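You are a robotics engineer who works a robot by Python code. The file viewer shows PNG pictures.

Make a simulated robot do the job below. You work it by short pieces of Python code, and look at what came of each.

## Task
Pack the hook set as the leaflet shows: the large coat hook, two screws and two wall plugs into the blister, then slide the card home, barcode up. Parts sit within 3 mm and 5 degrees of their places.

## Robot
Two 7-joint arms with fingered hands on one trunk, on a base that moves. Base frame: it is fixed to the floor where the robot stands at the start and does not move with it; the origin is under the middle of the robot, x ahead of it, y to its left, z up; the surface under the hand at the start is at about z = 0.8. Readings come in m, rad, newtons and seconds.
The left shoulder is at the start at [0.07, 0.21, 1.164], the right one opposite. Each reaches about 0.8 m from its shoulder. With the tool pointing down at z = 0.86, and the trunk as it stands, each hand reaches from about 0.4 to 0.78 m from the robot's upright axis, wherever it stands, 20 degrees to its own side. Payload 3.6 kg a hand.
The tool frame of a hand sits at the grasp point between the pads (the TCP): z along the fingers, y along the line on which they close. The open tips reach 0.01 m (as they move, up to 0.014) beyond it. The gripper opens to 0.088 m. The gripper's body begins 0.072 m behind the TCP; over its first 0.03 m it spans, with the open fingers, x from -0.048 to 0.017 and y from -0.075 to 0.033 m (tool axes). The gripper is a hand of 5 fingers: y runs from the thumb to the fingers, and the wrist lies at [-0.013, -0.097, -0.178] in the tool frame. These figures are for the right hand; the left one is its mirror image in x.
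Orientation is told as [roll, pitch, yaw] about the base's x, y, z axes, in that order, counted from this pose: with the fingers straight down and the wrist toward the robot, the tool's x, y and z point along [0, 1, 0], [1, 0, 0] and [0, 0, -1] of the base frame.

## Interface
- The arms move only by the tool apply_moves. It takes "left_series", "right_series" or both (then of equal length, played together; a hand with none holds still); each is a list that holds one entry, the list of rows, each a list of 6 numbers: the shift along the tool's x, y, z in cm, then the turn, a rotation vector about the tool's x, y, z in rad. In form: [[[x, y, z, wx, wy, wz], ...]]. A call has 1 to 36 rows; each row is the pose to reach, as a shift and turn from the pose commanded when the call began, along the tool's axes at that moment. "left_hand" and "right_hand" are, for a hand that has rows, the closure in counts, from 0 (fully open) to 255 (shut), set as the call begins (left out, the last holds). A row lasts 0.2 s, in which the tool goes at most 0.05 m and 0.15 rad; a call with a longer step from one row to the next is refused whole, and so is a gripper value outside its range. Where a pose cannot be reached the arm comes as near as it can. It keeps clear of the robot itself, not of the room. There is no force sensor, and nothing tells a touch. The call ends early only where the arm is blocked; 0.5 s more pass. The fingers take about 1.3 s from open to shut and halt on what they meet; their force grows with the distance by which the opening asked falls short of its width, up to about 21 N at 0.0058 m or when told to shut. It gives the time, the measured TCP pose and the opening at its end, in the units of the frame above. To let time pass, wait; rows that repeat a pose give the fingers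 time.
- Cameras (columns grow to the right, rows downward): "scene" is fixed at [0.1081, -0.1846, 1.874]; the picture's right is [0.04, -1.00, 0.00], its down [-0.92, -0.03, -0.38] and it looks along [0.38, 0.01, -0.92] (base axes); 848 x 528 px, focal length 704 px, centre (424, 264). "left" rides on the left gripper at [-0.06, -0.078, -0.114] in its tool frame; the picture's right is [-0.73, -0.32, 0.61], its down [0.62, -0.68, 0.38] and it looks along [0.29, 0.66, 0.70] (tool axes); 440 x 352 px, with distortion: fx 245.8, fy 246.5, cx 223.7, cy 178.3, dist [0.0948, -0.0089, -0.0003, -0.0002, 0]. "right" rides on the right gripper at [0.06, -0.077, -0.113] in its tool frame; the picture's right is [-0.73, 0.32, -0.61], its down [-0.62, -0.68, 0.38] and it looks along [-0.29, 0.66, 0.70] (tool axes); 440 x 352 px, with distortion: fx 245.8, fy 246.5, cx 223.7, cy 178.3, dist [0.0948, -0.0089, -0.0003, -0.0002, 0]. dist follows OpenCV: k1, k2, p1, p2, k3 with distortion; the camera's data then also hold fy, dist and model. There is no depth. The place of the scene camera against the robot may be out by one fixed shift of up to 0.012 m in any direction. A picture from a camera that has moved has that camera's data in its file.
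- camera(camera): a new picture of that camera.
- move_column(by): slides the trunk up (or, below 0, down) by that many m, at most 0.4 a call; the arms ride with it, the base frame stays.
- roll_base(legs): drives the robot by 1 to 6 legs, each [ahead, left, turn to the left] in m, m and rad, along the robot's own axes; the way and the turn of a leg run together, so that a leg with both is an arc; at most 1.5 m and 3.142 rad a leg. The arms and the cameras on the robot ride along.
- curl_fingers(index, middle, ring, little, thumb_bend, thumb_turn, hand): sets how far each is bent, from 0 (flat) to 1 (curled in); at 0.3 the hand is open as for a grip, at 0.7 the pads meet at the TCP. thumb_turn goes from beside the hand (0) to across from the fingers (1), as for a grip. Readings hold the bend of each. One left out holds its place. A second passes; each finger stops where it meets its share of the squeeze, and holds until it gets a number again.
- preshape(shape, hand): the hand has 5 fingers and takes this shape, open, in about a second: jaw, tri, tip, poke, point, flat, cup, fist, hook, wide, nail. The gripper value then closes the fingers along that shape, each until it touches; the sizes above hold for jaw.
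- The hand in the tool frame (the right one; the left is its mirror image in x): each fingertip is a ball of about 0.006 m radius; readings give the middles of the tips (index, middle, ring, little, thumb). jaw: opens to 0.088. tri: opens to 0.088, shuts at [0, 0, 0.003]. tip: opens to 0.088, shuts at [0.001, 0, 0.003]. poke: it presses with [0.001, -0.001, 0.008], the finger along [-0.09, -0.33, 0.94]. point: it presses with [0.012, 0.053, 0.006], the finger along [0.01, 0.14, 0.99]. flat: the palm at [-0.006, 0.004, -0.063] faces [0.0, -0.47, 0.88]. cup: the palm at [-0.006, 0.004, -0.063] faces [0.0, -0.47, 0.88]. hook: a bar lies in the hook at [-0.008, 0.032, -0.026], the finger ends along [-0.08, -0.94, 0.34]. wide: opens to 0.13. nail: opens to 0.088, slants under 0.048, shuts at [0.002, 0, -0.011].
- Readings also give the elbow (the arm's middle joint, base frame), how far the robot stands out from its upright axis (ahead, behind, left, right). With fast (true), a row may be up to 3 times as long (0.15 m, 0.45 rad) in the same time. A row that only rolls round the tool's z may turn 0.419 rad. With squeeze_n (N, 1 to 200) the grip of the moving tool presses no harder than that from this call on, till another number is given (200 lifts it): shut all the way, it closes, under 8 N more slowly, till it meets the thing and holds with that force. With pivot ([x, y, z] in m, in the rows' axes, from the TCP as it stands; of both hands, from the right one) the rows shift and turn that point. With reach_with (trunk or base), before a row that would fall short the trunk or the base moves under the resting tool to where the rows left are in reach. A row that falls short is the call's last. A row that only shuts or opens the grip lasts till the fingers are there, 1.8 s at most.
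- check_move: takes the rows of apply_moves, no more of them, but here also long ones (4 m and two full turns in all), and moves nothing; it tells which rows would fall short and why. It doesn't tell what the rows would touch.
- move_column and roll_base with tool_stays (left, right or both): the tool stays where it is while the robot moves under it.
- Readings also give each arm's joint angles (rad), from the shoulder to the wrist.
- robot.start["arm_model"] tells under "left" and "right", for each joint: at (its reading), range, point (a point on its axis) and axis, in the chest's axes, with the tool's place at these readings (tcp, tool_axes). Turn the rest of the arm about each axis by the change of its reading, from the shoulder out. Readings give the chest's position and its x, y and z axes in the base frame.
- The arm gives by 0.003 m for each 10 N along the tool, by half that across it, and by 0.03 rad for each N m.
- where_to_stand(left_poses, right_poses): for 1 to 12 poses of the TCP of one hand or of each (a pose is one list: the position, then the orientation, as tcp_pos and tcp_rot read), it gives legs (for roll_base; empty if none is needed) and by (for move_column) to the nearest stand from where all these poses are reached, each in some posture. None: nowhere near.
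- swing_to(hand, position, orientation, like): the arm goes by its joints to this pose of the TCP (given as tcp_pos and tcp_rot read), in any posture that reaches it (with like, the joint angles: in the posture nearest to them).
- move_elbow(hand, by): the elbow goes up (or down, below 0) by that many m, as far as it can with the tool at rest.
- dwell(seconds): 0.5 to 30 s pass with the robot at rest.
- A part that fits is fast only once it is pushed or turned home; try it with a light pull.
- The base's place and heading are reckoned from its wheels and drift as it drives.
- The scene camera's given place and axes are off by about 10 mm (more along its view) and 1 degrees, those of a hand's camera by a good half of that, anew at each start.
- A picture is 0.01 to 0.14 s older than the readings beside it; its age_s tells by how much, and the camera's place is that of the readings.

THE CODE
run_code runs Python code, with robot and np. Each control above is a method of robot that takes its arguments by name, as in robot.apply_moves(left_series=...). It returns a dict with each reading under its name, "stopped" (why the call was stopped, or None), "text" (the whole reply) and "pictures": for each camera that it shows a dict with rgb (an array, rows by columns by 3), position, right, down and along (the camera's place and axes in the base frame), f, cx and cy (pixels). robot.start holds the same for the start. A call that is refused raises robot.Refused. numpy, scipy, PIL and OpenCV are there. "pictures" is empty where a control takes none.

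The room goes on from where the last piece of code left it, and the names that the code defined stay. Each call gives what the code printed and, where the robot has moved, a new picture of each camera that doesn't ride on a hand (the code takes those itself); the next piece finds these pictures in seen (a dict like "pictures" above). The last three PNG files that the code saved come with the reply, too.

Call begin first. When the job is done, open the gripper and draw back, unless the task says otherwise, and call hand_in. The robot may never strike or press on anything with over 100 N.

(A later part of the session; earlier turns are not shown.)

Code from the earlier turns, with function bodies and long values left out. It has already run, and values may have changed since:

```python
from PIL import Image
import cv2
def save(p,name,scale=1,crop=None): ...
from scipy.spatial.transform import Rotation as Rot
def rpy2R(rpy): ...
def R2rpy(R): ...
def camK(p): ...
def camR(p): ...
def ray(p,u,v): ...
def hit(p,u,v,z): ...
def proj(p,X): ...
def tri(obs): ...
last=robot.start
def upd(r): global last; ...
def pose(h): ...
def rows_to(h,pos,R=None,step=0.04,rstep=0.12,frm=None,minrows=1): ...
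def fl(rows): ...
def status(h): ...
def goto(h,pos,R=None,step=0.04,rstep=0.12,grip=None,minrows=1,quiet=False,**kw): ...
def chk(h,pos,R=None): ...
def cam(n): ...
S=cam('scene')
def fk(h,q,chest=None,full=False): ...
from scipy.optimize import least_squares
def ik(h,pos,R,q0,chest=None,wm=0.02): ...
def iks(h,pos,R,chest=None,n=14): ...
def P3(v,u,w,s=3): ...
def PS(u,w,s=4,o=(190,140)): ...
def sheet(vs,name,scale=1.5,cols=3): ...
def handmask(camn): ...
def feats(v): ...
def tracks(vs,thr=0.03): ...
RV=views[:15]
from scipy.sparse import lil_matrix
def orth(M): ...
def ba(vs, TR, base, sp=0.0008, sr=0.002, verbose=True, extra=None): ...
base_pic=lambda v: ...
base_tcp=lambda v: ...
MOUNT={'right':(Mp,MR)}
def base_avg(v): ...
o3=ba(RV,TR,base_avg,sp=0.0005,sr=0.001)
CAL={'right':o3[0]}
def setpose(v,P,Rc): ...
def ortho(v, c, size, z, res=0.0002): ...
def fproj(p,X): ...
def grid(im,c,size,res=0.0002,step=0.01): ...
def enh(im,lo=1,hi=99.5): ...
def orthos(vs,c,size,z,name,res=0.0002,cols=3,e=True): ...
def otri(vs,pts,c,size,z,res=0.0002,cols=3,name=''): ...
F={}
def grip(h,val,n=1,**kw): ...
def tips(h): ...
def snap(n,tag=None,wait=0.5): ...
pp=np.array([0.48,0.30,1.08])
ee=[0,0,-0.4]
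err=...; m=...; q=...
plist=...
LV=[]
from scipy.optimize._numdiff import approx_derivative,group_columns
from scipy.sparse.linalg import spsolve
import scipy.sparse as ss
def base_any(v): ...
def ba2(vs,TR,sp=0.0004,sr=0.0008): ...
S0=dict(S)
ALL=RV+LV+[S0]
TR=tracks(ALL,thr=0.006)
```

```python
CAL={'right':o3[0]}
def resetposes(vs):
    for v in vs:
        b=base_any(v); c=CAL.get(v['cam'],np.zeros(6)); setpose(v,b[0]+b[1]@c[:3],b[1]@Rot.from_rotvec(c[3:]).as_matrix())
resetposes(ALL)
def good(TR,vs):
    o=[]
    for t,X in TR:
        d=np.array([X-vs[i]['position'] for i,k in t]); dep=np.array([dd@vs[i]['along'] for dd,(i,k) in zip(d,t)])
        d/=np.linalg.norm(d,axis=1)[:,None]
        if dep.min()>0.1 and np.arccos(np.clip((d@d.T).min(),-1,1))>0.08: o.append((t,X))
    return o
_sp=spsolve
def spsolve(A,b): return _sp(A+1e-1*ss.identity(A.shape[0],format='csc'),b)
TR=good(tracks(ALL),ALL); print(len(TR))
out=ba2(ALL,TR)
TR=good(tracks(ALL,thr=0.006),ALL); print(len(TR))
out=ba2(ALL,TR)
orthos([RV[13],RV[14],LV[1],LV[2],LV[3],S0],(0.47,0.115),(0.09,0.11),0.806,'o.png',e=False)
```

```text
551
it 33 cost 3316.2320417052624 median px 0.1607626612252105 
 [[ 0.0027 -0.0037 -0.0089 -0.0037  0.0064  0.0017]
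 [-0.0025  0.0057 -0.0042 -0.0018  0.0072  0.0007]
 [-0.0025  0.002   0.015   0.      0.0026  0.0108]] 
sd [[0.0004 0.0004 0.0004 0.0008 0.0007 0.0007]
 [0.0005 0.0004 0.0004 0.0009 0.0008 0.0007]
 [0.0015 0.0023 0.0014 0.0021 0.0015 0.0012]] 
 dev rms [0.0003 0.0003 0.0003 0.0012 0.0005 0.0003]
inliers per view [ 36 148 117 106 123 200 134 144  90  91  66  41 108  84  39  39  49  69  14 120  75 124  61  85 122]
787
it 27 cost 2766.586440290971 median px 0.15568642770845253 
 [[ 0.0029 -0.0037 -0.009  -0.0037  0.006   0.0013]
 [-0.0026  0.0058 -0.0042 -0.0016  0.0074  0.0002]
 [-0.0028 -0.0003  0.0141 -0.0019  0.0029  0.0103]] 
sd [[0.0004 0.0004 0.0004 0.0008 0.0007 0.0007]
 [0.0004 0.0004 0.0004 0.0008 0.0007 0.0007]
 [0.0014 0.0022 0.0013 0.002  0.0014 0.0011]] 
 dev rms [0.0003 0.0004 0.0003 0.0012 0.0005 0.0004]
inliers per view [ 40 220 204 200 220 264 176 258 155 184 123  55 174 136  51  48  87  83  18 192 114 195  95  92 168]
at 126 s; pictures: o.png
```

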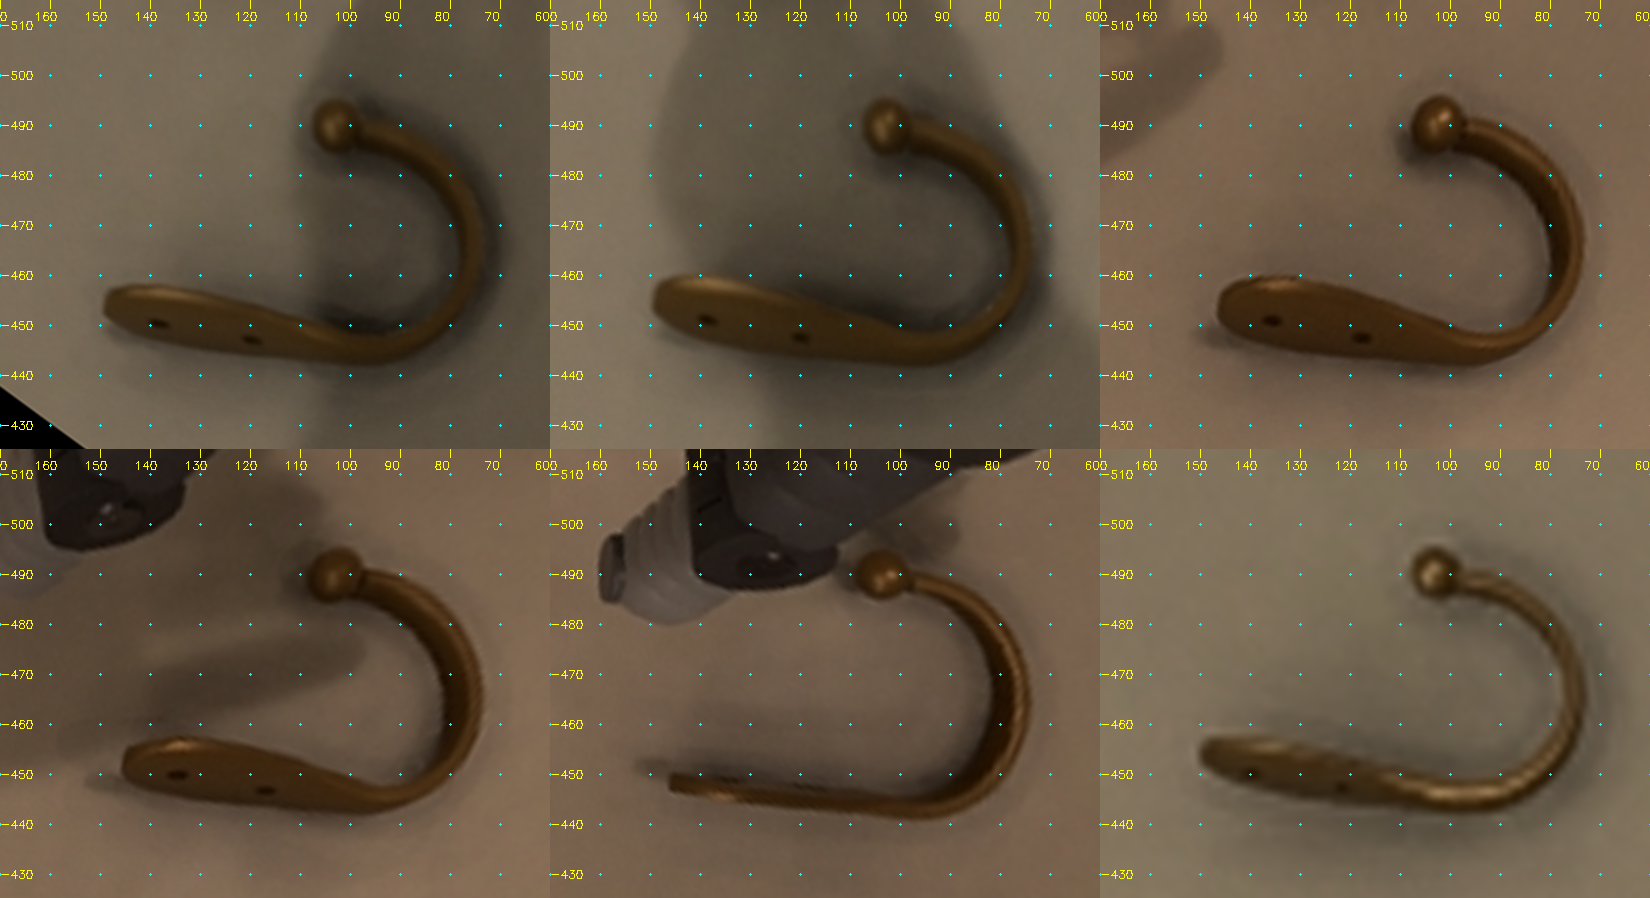

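```python
vs=[RV[13],RV[14],LV[1],LV[2],LV[3],S0]; B=((0.47,0.115),(0.09,0.11),0.806)
for n,pts in dict(ball=[(337,126),(886,127),(1438,124),(335,575),(880,574)],hole_a=[(160,323),(707,320),(1272,320),(178,775)],hole_b=[(252,339),(799,337),(1361,337),(265,790)],
   tipend=[(104,303),(653,302),(1218,310),(122,765),(670,783)],
   arcR=[(471,232),(1020,232),(1570,232),(462,685),(1010,685)],
   ).items():
    F[n]=otri(vs,pts,*B,name=n)
# re-measure holes
vs=[RV[i] for i in (1,2,3,4)]+[LV[6],LV[7]]
orthos(vs,(0.635,-0.133),(0.13,0.11),0.8661,'o.png')
orthos(vs,(0.635,-0.133),(0.13,0.11),0.841,'o2.png')
```

```text
ball [0.4902 0.1028 0.8053] max res px 0.8
hole_a [0.4478 0.1367 0.8137] max res px 0.3
hole_b [0.4453 0.1192 0.8118] max res px 0.3
tipend [0.4504 0.1473 0.8138] max res px 1.9
arcR [0.4685 0.0763 0.8052] max res px 1.2
at 126 s; pictures: o.png, o2.png
```

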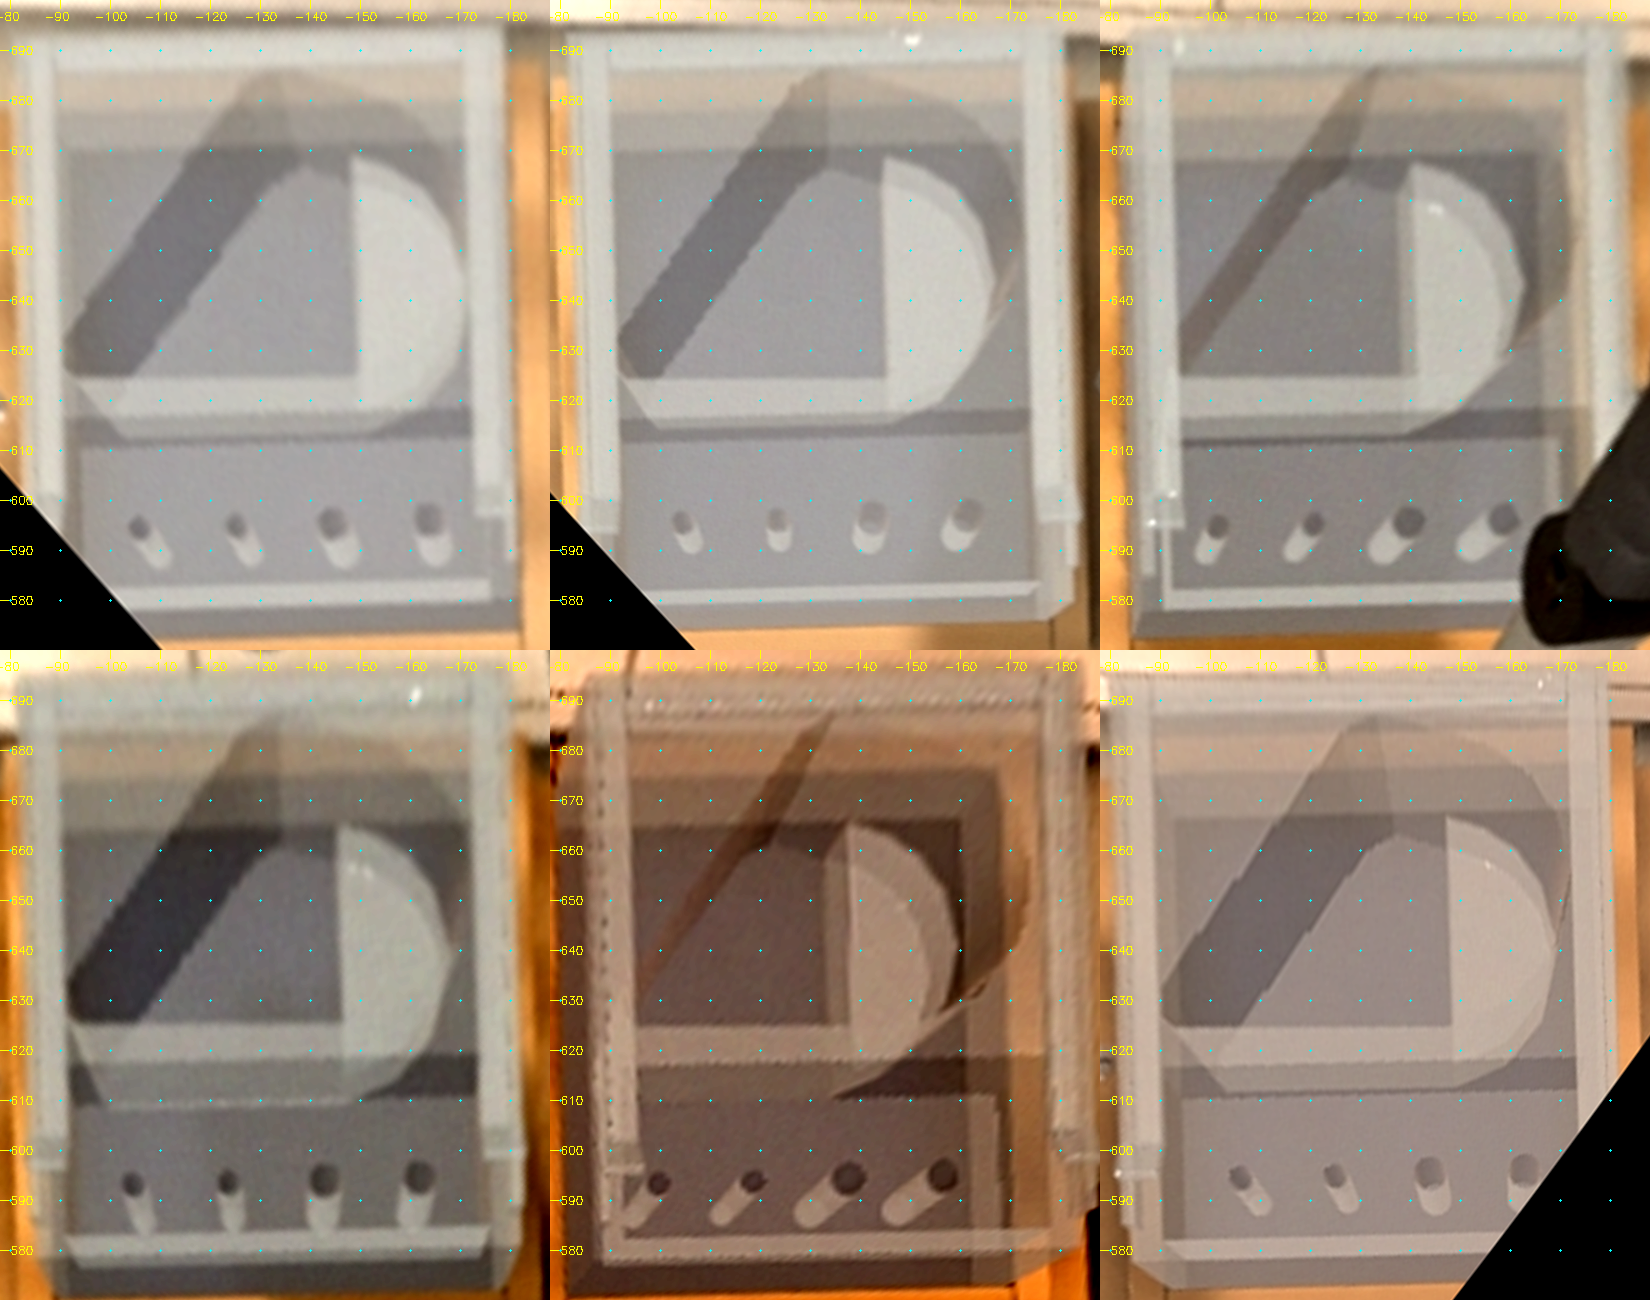

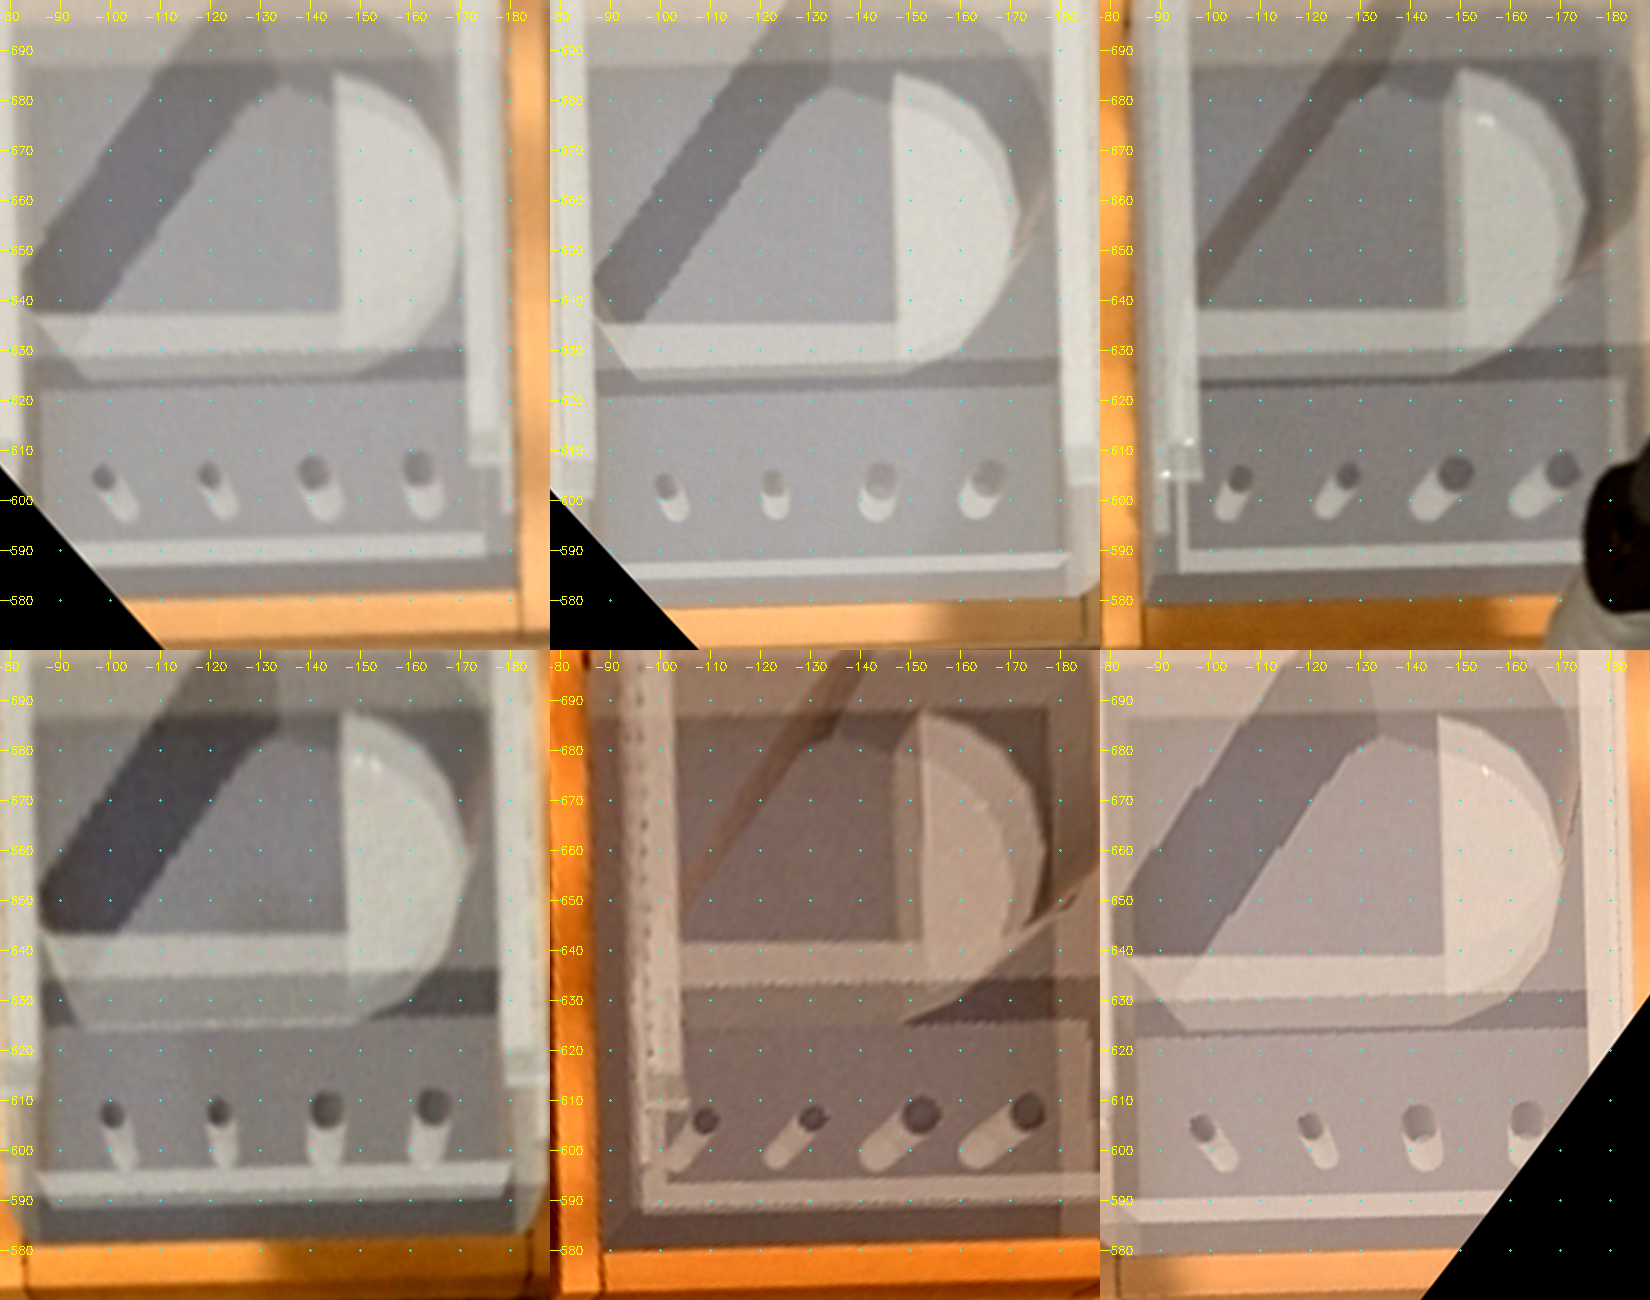

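```python
def cam_tool(h):
    Mp_,MR_=MOUNT[h]; c=CAL[h]; return Mp_+MR_@c[:3], MR_@Rot.from_rotvec(c[3:]).as_matrix()
def virt(h,pos,R):
    cp,cR=cam_tool(h); v=dict(RV[0] if h=='right' else LV[0]); setpose(v,np.array(pos)+R@cp,R@cR); return v
def spheres(h,pos,R,q=None,shape='open'):
    s=1 if h=='right' else -1
    L_=[((-0.01,-0.005,-0.075),0.042),((-0.013,-0.05,-0.125),0.04),((-0.013,-0.097,-0.178),0.05),((0.06,-0.077,-0.113),0.025),((0.03,-0.09,-0.15),0.02),((-0.012,0.035,-0.045),0.033),((0,-0.03,-0.04),0.02)]
    if shape=='open': L_+=[((0,-0.05,0),0.01),((0.005,0.05,0),0.01),((-0.023,0.05,0),0.012),((-0.036,0.048,-0.016),0.01)]
    elif shape=='pinch': L_+=[((0,-0.012,0),0.01),((0,0.012,0),0.012)]
    else: L_+=[((-0.01,0.0,-0.035),0.03)]
    out=[(np.array(pos)+R@(np.array(c)*[s,1,1]),r) for c,r in L_]
    if q is not None:
        pts=fk(h,q,full=True)[2]
        out+=[(pts[5]+(pts[3]-pts[5])*t,0.05) for t in np.linspace(0,1,7)]
    return out
def clear(a,b): return min(np.linalg.norm(p-q)-r-s for p,r in a for q,s in b)
def look_pose(C,T,pix,roll):
    K,d=camK(LV[0]); n=cv2.undistortPoints(np.array([[pix]],float),K,d)[0,0]; n=np.r_[n,1];n/=np.linalg.norm(n)
    w=np.array(T)-np.array(C); w=w/np.linalg.norm(w)
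    a=np.cross(w,[0,0,1.]);a/=np.linalg.norm(a); b=np.cross(w,a)
    e1=np.cross([0,1,0],n);e1/=np.linalg.norm(e1); e2=np.cross(n,e1)
    Rc=Rot.from_rotvec(w*roll).as_matrix()@np.c_[a,b,w]@np.c_[e1,e2,n].T
    cp,cR=cam_tool('left'); R=Rc@cR.T; return np.array(C)-R@cp,R
def find_look(C,T,other,pixs=((330,170),(320,110),(360,220)),shape='fist'):
    res=[]
    for pix in pixs:
        for roll in np.arange(-1.8,1.81,0.3):
            p,R=look_pose(C,T,pix,roll)
            q,e,m=ik('left',p,R,np.array(last['left_joint angles']))
            if e>0.01: continue
            sp=spheres('left',p,R,q,shape)
            zmin=min(c[2]-r for c,r in sp); xmax=max(c[0]+r for c,r in sp); cl=min(clear(sp,o) for o in other)
            res.append((pix,roll,p,R,q,m,zmin,xmax,cl))
    res.sort(key=lambda o:-min(o[5]/5,o[6]-0.85,0.73-o[7],o[8]))
    for o in res[:4]: print(o[0],'roll %.1f'%o[1],o[2],R2rpy(o[3]).round(2),o[4].round(2),'m %.2f zmin %.3f xmax %.3f clear %.3f'%o[5:])
    return res
Rg=rpy2R([0,0,-0.141]); Pg=np.array([0.448,0.130,0.821])
qg,e,m=ik('right',Pg,Rg,np.array(last['right_joint angles'])); print(qg,e,m)
oth=[spheres('right',Pg+[0,0,dz],Rg,qg,'pinch') for dz in (0,0.05)]
res=find_look([0.465,0.32,0.91],[0.45,0.13,0.82],oth)
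```

```text
[ 1.6512 -0.2641 -2.1872  1.5324 -2.0999  1.2384 -0.955 ] 0.0004163379711881474 0.13731866072922772
(360, 220) roll 0.6 [0.5132 0.1767 0.886 ] [-0.1  -0.8  -1.54] [ 1.11  0.83 -1.54  1.08 -0.16  1.32  1.24] m 0.10 zmin 0.872 xmax 0.588 clear 0.024
(320, 110) roll 0.9 [0.5317 0.192  0.8592] [ 0.31 -0.42 -1.75] [ 1.12  0.94 -1.48  1.33 -0.55  0.98  1.16] m 0.43 zmin 0.862 xmax 0.569 clear 0.015
(360, 220) roll 0.9 [0.4989 0.1711 0.9004] [ 0.28 -0.78 -1.94] [ 1.16  0.86 -1.59  1.18 -0.17  1.34  0.99] m 0.07 zmin 0.887 xmax 0.584 clear 0.009
(330, 170) roll 0.6 [0.5168 0.1848 0.8604] [-0.06 -0.61 -1.55] [ 1.16  0.85 -1.59  1.14 -0.3   1.19  1.29] m 0.23 zmin 0.856 xmax 0.586 clear 0.019
at 126 s; pictures: none, as the robot has not moved
```

```python
print(last['left_joint angles'])
r=goto('left',[0.56,0.08,0.97],rpy2R([0,-0.5,-1.2]))
upd(robot.preshape(shape='fist',hand='left')); tips('left')
r=goto('left',[0.52,0.21,0.96],rpy2R([0,-0.7,-1.5])); print(last['left_joint angles'])
chk('left',[0.515,0.20,0.895],rpy2R([-0.1,-0.75,-1.54]))
```

```text
[1.656, 0.365, -2.159, 1.381, 0.813, 0.175, 0.885]
left pos [0.5601 0.0785 0.9695] rpy [-0.003 -0.507 -1.195] gap 0.0879 t 129.5 stopped None
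left fist gap 0.0 bend [0.97, 0.98, 0.98, 0.95, 0.9, 0.63] 
    [[-3.6, -5.5, -45.4], [8.0, -6.0, -45.6], [21.3, -7.6, -49.0], [32.1, -8.9, -50.9], [-18.3, 17.8, -17.0]]
left pos [0.5209 0.2102 0.9606] rpy [-0.005 -0.698 -1.502] gap 0.0 t 134.0 stopped None
[1.667, 0.979, -2.168, 1.354, 0.148, 1.134, 1.133]
every row is in reach
left fingertips at the last pose, as now bent (base frame): [[0.513, 0.237, 0.927], [0.526, 0.237, 0.924], [0.539, 0.242, 0.925], [0.55, 0.243, 0.927], [0.5, 0.201, 0.917]]
at 135 s; pictures: scene
```

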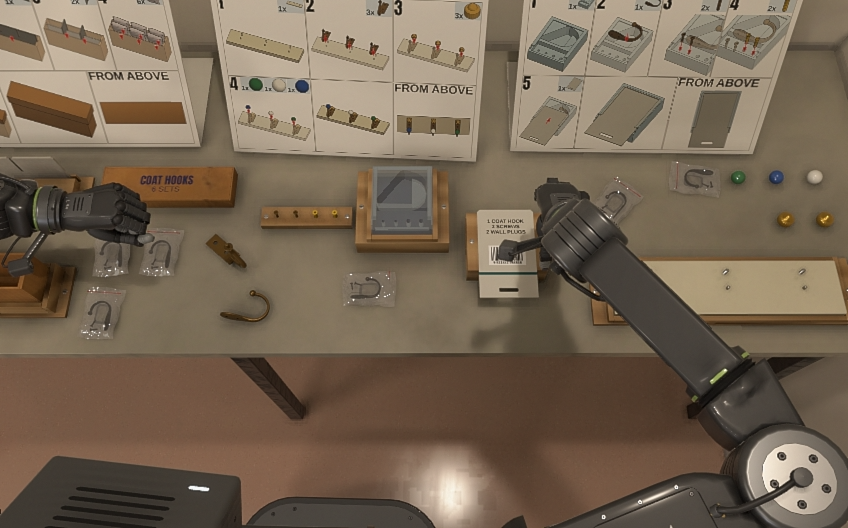

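```python
r=goto('left',[0.515,0.205,0.905],rpy2R([-0.1,-0.68,-1.54])); print(last['left_joint angles'],last['left_elbow'])
upd(robot.preshape(shape='tri',hand='right'))
r=goto('right',[0.47,-0.05,0.95],Rg,grip=190)
r=goto('right',[0.448,0.130,0.87],Rg); print(last['right_joint angles']); tips('right')
a=snap('right'); b=snap('left',wait=0); sheet([a,b],'sheet.png',2,2)
```

```text
left pos [0.5128 0.2045 0.9059] rpy [-0.098 -0.678 -1.545] gap 0.0 t 137.7 stopped None
[1.51, 0.86, -2.129, 1.171, 0.12, 1.271, 1.117] [0.2841, 0.4279, 1.1367]
right pos [ 0.4683 -0.0526  0.9483] rpy [-0.003  0.003 -0.146] gap 0.023 t 141.6 stopped None
right pos [0.4474 0.1329 0.8705] rpy [ 0.     0.001 -0.138] gap 0.0231 t 143.1 stopped None
[1.648, -0.164, -1.995, 1.625, -2.129, 1.405, -1.051]
right tri gap 0.0231 bend [0.6, 0.6, 0.95, 0.96, 0.6, 1.0] 
    [[7.4, 17.3, 3.2], [-6.7, 16.5, 3.1], [-21.2, -4.8, -47.2], [-31.5, -7.4, -51.0], [0.2, -17.6, 2.2]]
at 144 s; pictures: scene, sheet.png
```

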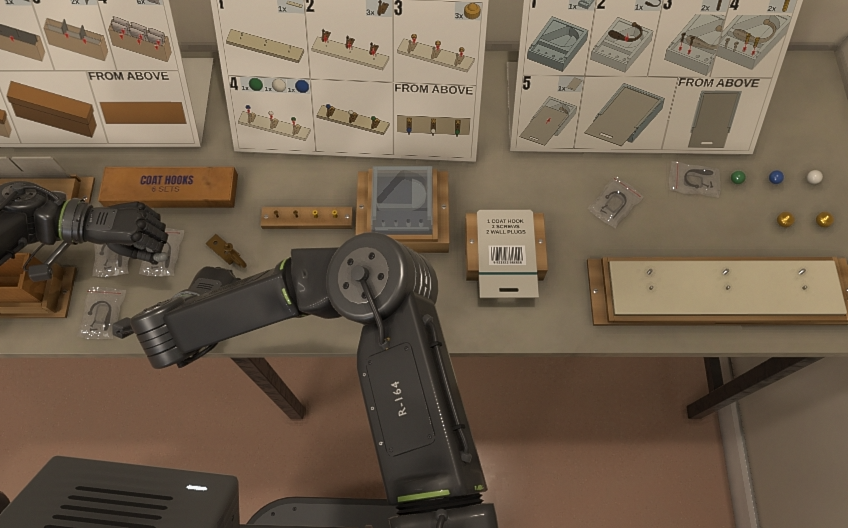

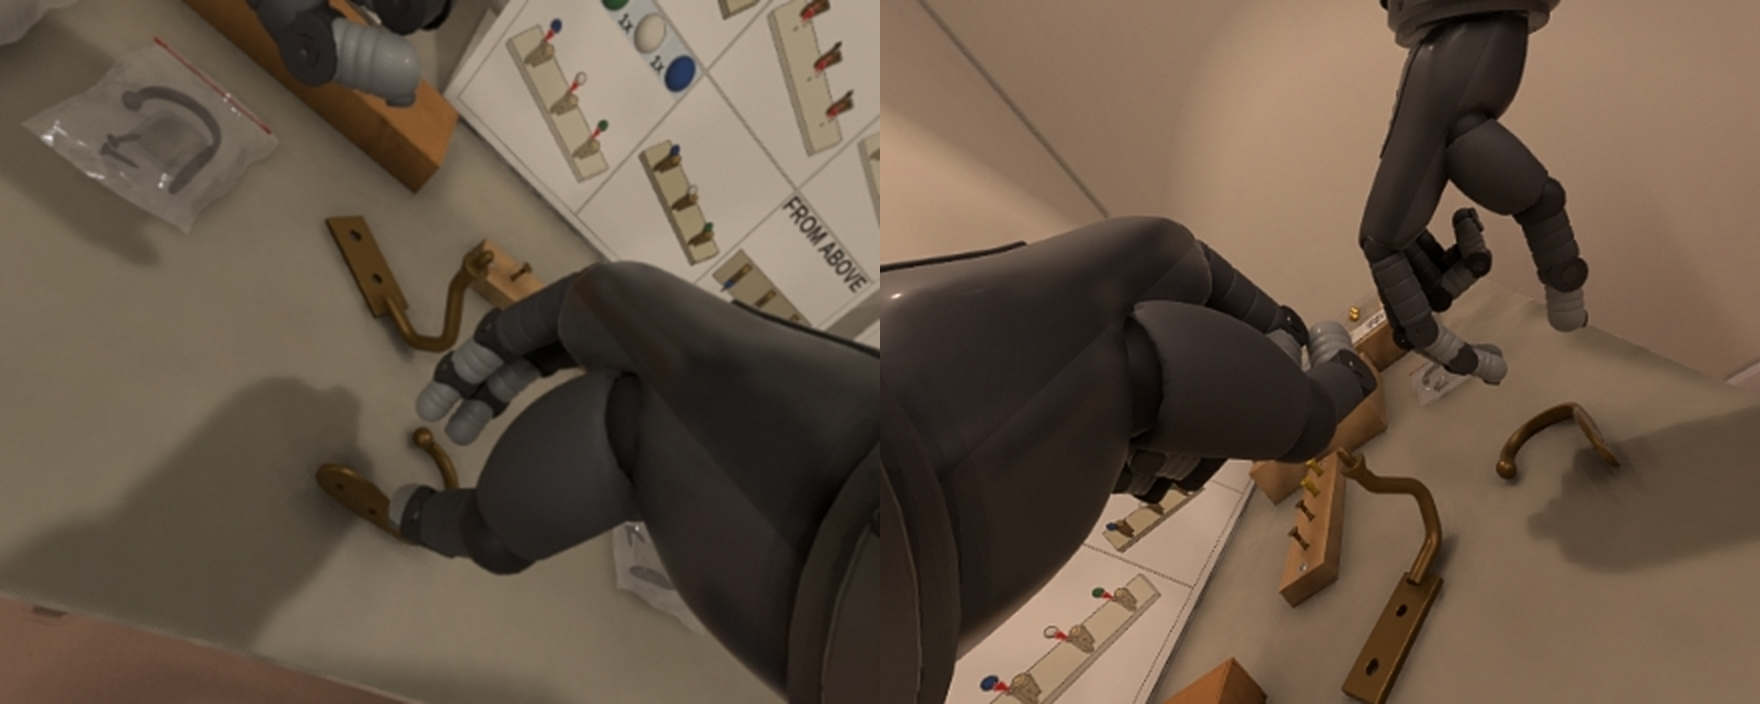

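```python
Xm,em,vim,pim,Dm=out
obs_=[(i,k) for t,_ in TR for i,k in t]
okp=np.array([np.all(em[pim==j]<0.8) for j in range(len(TR))])
MAPX=np.array([Xm[pim[n]] for n,(i,k) in enumerate(obs_) if okp[pim[n]]]); MAPD=np.array([ALL[i]['de'][k] for n,(i,k) in enumerate(obs_) if okp[pim[n]]]); MAPI=np.array([pim[n] for n in range(len(obs_)) if okp[pim[n]]])
print(len(MAPX),okp.sum())
def localize(v,extra=(),verbose=True,sp=0.0006,sr=0.0012):
    feats(v); uv=fproj(v,MAPX); dep=(MAPX-v['position'])@v['along']
    ok=(dep>0.05)&(np.abs(uv-[220,176]).max(1)<260)
    idx=np.where(ok)[0]; best={}
    if len(idx):
        d2=np.linalg.norm(uv[idx][:,None]-v['kp'][None],axis=2); dd=np.sqrt(np.maximum(2-2*MAPD[idx]@v['de'].T,0)); dd[d2>3.5]=9
        for n,i in enumerate(idx):
            k=dd[n].argmin()
            if dd[n,k]<0.42 and dd[n,k]<best.get(MAPI[i],(9,))[0]: best[MAPI[i]]=(dd[n,k],i,k)
    X=[MAPX[i] for _,i,k in best.values()]; U=[v['kp'][k] for _,i,k in best.values()]; W=[0.45]*len(X)
    for x,u,w in extra: X.append(x);U.append(u);W.append(w)
    if len(X)<3:
        if verbose: print('localize',v['cam'],'too few',len(X))
        return v
    X=np.array(X);U=np.array(U);W=np.array(W)[:,None]
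    b=base_any(v); c=CAL[v['cam']]; P0=b[0]+b[1]@c[:3]; Rc0=b[1]@Rot.from_rotvec(c[3:]).as_matrix(); w=dict(v)
    def f(x):
        setpose(w,P0+x[:3],Rot.from_rotvec(x[3:]).as_matrix()@Rc0); e=(fproj(w,X)-U)/W
        n=np.linalg.norm(e,axis=1,keepdims=True); e=e*np.sqrt(np.log1p(n**2/2)*2/(n**2+1e-12))
        return np.r_[e.ravel(),x[:3]/sp,x[3:]/sr]
    s=least_squares(f,np.zeros(6),x_scale=1e-3); f(s.x); setpose(v,w['position'],camR(w).T)
    e=np.linalg.norm(fproj(v,X)-U,axis=1)
    if verbose: print('localize',v['cam'],len(X),'pts med %.2f'%np.median(e),'corr mm/mrad',(s.x*1000).round(1))
    return v
def tcp_from(v):
    cp,cR=cam_tool(v['cam']); R=camR(v).T@cR.T; return v['position']-R@cp,R
class VV:
    def __init__(s,v,T,size=0.06,px=700,up=(0,0,1)):
        s.v=v; C=np.array(v['position']); w=np.array(T)-C; s.d=np.linalg.norm(w); w=w/s.d
        a=np.cross(w,up); a/=np.linalg.norm(a); b=np.cross(w,a); s.R=np.array([a,b,w]); s.C=C; s.px=px; s.f=px*s.d/size
        g=(np.arange(px)-px/2)/s.f; U,V=np.meshgrid(g,g); D=np.c_[U.ravel(),V.ravel(),np.ones(U.size)]@s.R
        uv=fproj(v,C+D).reshape(px,px,2).astype(np.float32)
        s.im=cv2.remap(np.asarray(v['rgb']).astype(np.uint8),uv[...,0],uv[...,1],cv2.INTER_LANCZOS4)
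        s.im=np.ascontiguousarray((255*(enh(s.im,0.2,99.8)/255.)**0.75).astype(np.uint8))
    def p(s,X):
        x=(np.atleast_2d(X)-s.C)@s.R.T; return x[:,:2]/x[:,2:]*s.f+s.px/2
    def obs(s,u,w):
        D=np.array([(u-s.px/2)/s.f,(w-s.px/2)/s.f,1])@s.R; return (s.v,*fproj(s.v,s.C+D)[0])
    def dot(s,X,col=(0,255,0),r=2):
        for u in s.p(X): cv2.circle(s.im,(int(round(u[0])),int(round(u[1]))),r,col,-1)
        return s
    def ball(s,X,rad,col=(0,255,255)):
        for x,u in zip(np.atleast_2d(X),s.p(X)): cv2.circle(s.im,(int(round(u[0])),int(round(u[1]))),int(rad*s.f/np.linalg.norm(x-s.C)),col,1,cv2.LINE_AA)
        return s
    def line(s,X,col=(0,255,0),closed=False):
        cv2.polylines(s.im,[np.round(s.p(X)*16).astype(np.int32)],closed,col,1,cv2.LINE_AA,4); return s
def show(vv,name='z.png',cols=None):
    ims=[x.im for x in vv]; cols=cols or len(ims)
    while len(ims)%cols: ims.append(ims[0]*0)
    Image.fromarray(np.vstack([np.hstack(ims[i:i+cols]) for i in range(0,len(ims),cols)])).save(name)
def both(loc=True):
    a=snap('right'); b=snap('left',wait=0)
    if loc: localize(a); localize(b)
    p,R=tcp_from(a); a['tips']=p+np.array(last['right_fingertips'])@R.T; a['P']=p; a['Rt']=R
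    print('TCP(vis)',p,R2rpy(R),'gap',last['right_finger_gap']); return a,b
localize(a);localize(b); p,R_=tcp_from(a); print(p,R2rpy(R_)); tp=p+np.array(last['right_fingertips'])@R_.T
T=[0.45,0.13,0.84]; HK=np.array([F[k] for k in ('ball','hole_a','hole_b')])
show([VV(x,T,0.1,900).ball(tp[[0,1,4]],0.006).dot(HK) for x in (a,b)])
```

```text
2940 626
localize right 132 pts med 0.34 corr mm/mrad [ 0.4 -0.9 -0.2 -0.8 -0.   0.1]
localize left 7 pts med 0.42 corr mm/mrad [ 0.   0.2 -0.4  0.6  0.5  0.2]
[0.4482 0.1321 0.871 ] [ 0.      0.0003 -0.1377]
at 144 s; pictures: z.png
```

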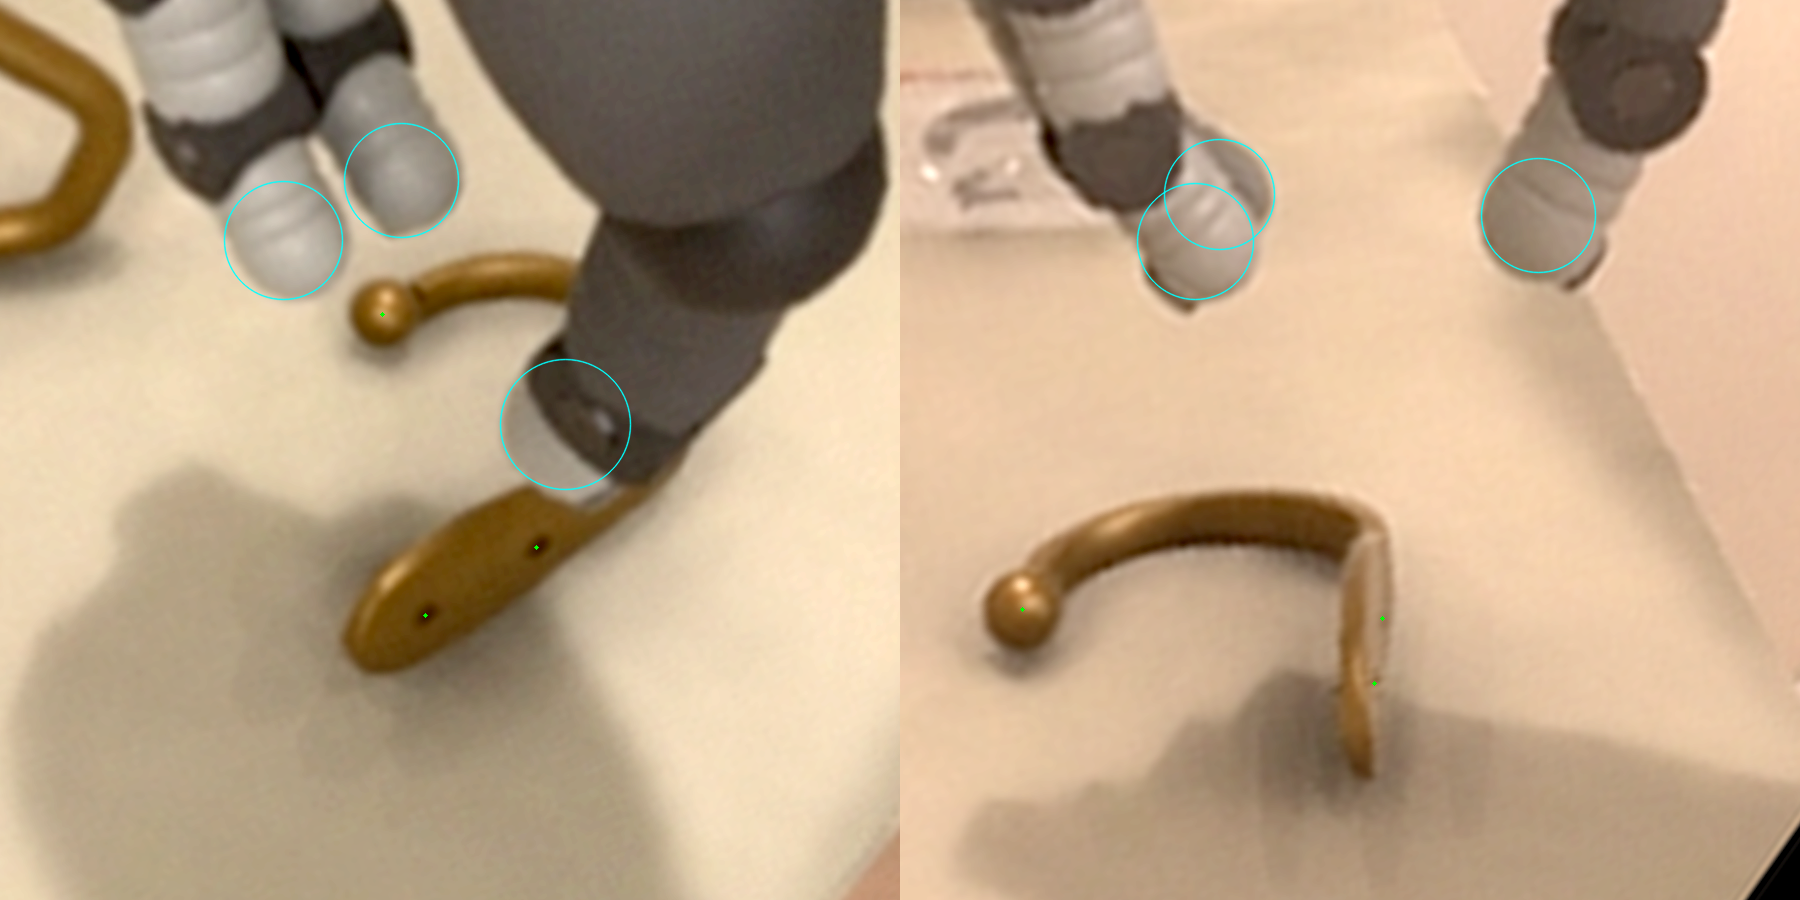

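```python
def planehit(ob,P0,n):
    v,u,w=ob; d=ray(v,u,w); o=v['position']; return o+d*((P0-o)@n)/(d@n)
nz=np.array([0.105,-0.116,1]);nz/=np.linalg.norm(nz)
uu=F['hole_a']-F['hole_b'];uu-=nz*(uu@nz);uu/=np.linalg.norm(uu); ww=np.cross(uu,nz)
HR=np.c_[ww,uu,nz]; print(HR)
va=VV(a,T,0.1,900)
for px in [(347,640),(362,600),(400,560),(450,523),(500,497)]:
    X=planehit(va.obs(*px),F['hole_a']+ww*0.002,ww); print('top',X,HR.T@(X-F['hole_a']))
for px in [(365,670),(400,668),(450,642),(500,612),(560,570),(620,527)]:
    X=planehit(va.obs(*px),F['hole_a'],ww); print('bot',X,HR.T@(X-F['hole_a']))
v=RV[14]; va2=VV(v,[0.455,0.11,0.81],0.09,900)
v=LV[1]; va3=VV(v,[0.455,0.11,0.81],0.09,900)
for x in (va2,va3):
    for h_ in (0,0.005,0.01): x.line([F['hole_a']+HR@[0.001,t,h_] for t in (0.012,-0.035)])
    for t in (0.01,0,-0.01,-0.02,-0.03): x.line([F['hole_a']+HR@[0.001,t,h_] for h_ in (0,0.012)])
show([va2,va3])
```

```text
[[ 0.985   0.1379  0.1037]
 [-0.1259  0.9854 -0.1146]
 [-0.118   0.0998  0.988 ]]
top [0.4513 0.1463 0.8156] [0.002  0.0102 0.0011]
top [0.4515 0.1433 0.8211] [0.002  0.0078 0.0069]
top [0.4511 0.1373 0.8236] [0.002  0.0021 0.0101]
top [0.4502 0.1298 0.8242] [ 0.002  -0.0054  0.0114]
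top [0.4491 0.1223 0.8228] [ 0.002  -0.0131  0.0108]
bot [0.4487 0.1461 0.811 ] [-0.      0.0092 -0.0036]
bot [0.4475 0.1415 0.8065] [ 0.      0.004  -0.0077]
bot [0.4463 0.1338 0.8046] [-0.     -0.004  -0.0088]
bot [0.4451 0.1257 0.8034] [ 0.     -0.0122 -0.0092]
bot [0.4438 0.1156 0.8033] [ 0.     -0.0223 -0.0083]
bot [0.4425 0.1052 0.8034] [-0.     -0.0328 -0.0071]
at 144 s; pictures: z.png
```

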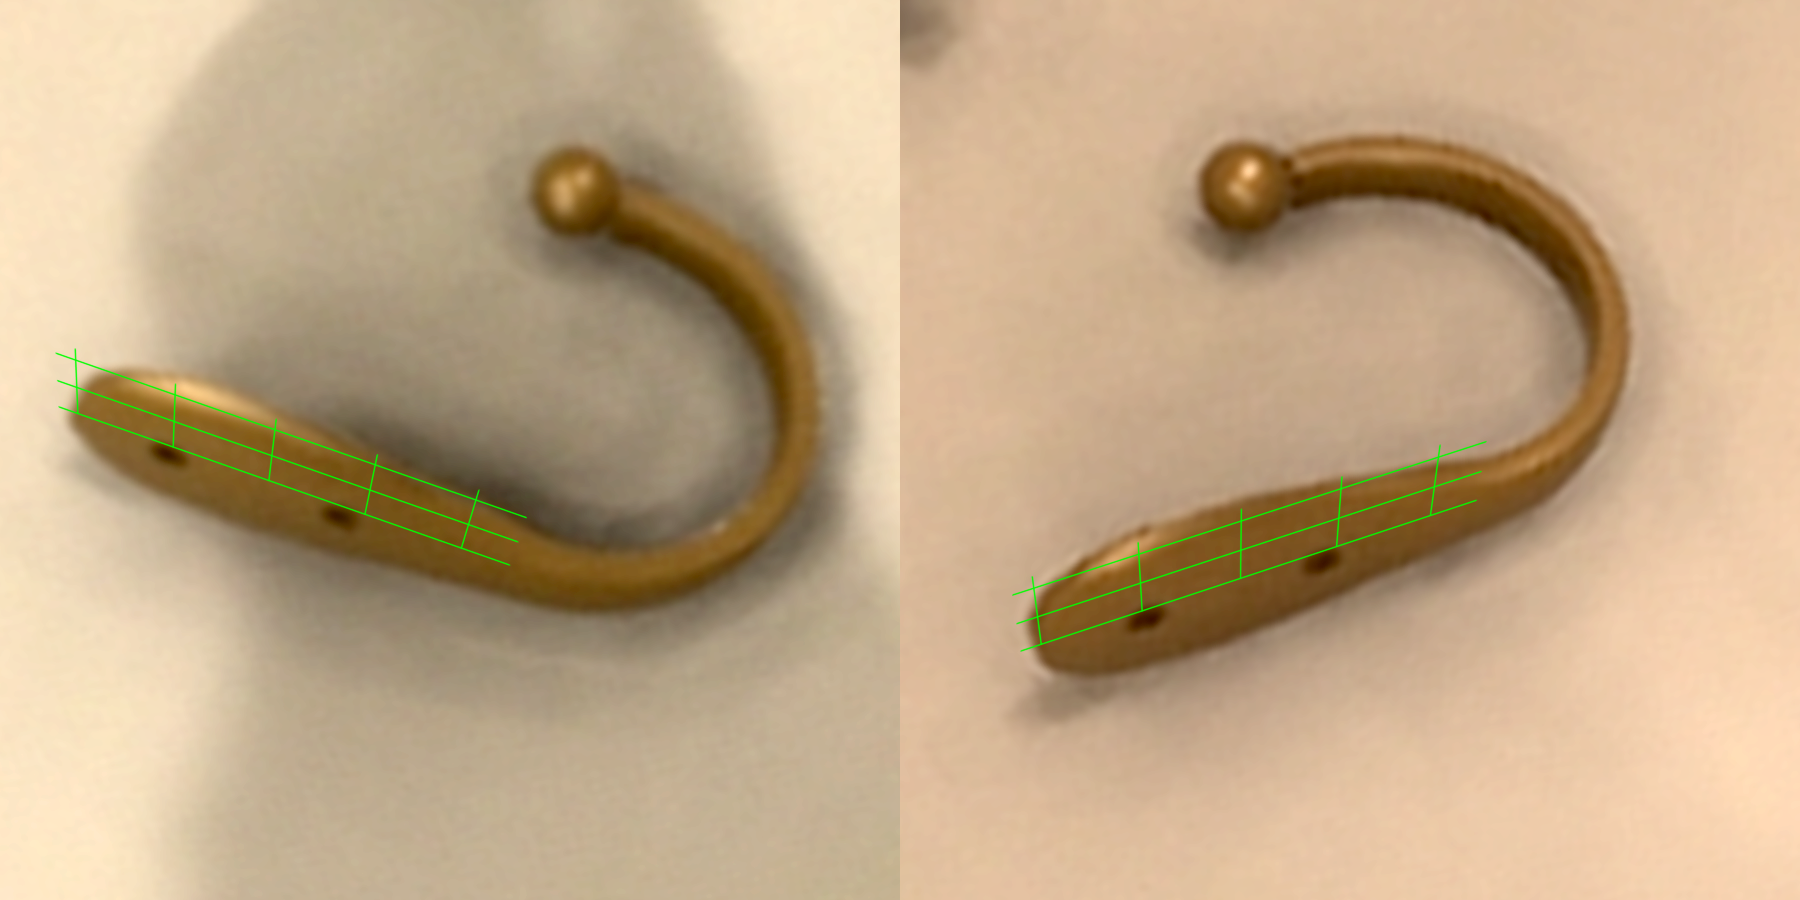

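```python
def mv(h,pos,R,frm=None,step=0.02,rstep=0.08,grip=None,hold=0,**kw):
    rows=rows_to(h,pos,R,step,rstep,frm=frm); rows+= [rows[-1]]*hold
    assert len(rows)<=36,len(rows)
    a_={h+'_series':fl(rows)}
    if grip is not None: a_[h+'_hand']=int(grip)
    r=upd(robot.apply_moves(**a_,**kw))
    extra=[l for l in r['text'].split('\n') if any(s in l.lower() for s in ('short','block','stop','slip','touch'))]
    if extra or r['stopped']: print('!!',r['stopped'],extra)
    return r
Rg=np.c_[uu,ww,-nz]; Pg=F['hole_a']+HR@[0.0015,-0.009,0.0082]; print(Pg,R2rpy(Rg))
mv('right',Pg+nz*0.02,Rg,frm=(p,R_),step=0.01)
a,b=both(); print(last['right_joint angles'])
mv('right',Pg,Rg,frm=(a['P'],a['Rt']),step=0.005)
a,b=both(); print(Pg)
show([VV(x,Pg,0.08,900).ball(a['tips'][[0,1,4]],0.006).dot(HK) for x in (a,b)])
```

```text
[0.4489 0.1267 0.8207] [ 0.1007  0.1183 -0.1271]
localize right 28 pts med 0.59 corr mm/mrad [ 0.6 -0.1  0.4 -0.7 -0.6 -0.3]
localize left 6 pts med 0.41 corr mm/mrad [-0.   0.1 -0.6  0.8  0.7  0.1]
TCP(vis) [0.4516 0.1257 0.8377] [ 0.1002  0.1184 -0.1313] gap 0.0231
[1.478, -0.04, -1.923, 1.614, -2.239, 1.325, -1.115]
localize right 28 pts med 0.71 corr mm/mrad [ 0.5  0.5  0.3  0.2 -0.6  0.2]
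localize left 6 pts med 0.19 corr mm/mrad [-0.1  0.1 -0.6  0.7  0.7  0.1]
TCP(vis) [0.4487 0.1252 0.8223] [ 0.1003  0.1197 -0.1226] gap 0.0231
[0.4489 0.1267 0.8207]
at 147 s; pictures: scene, z.png
```

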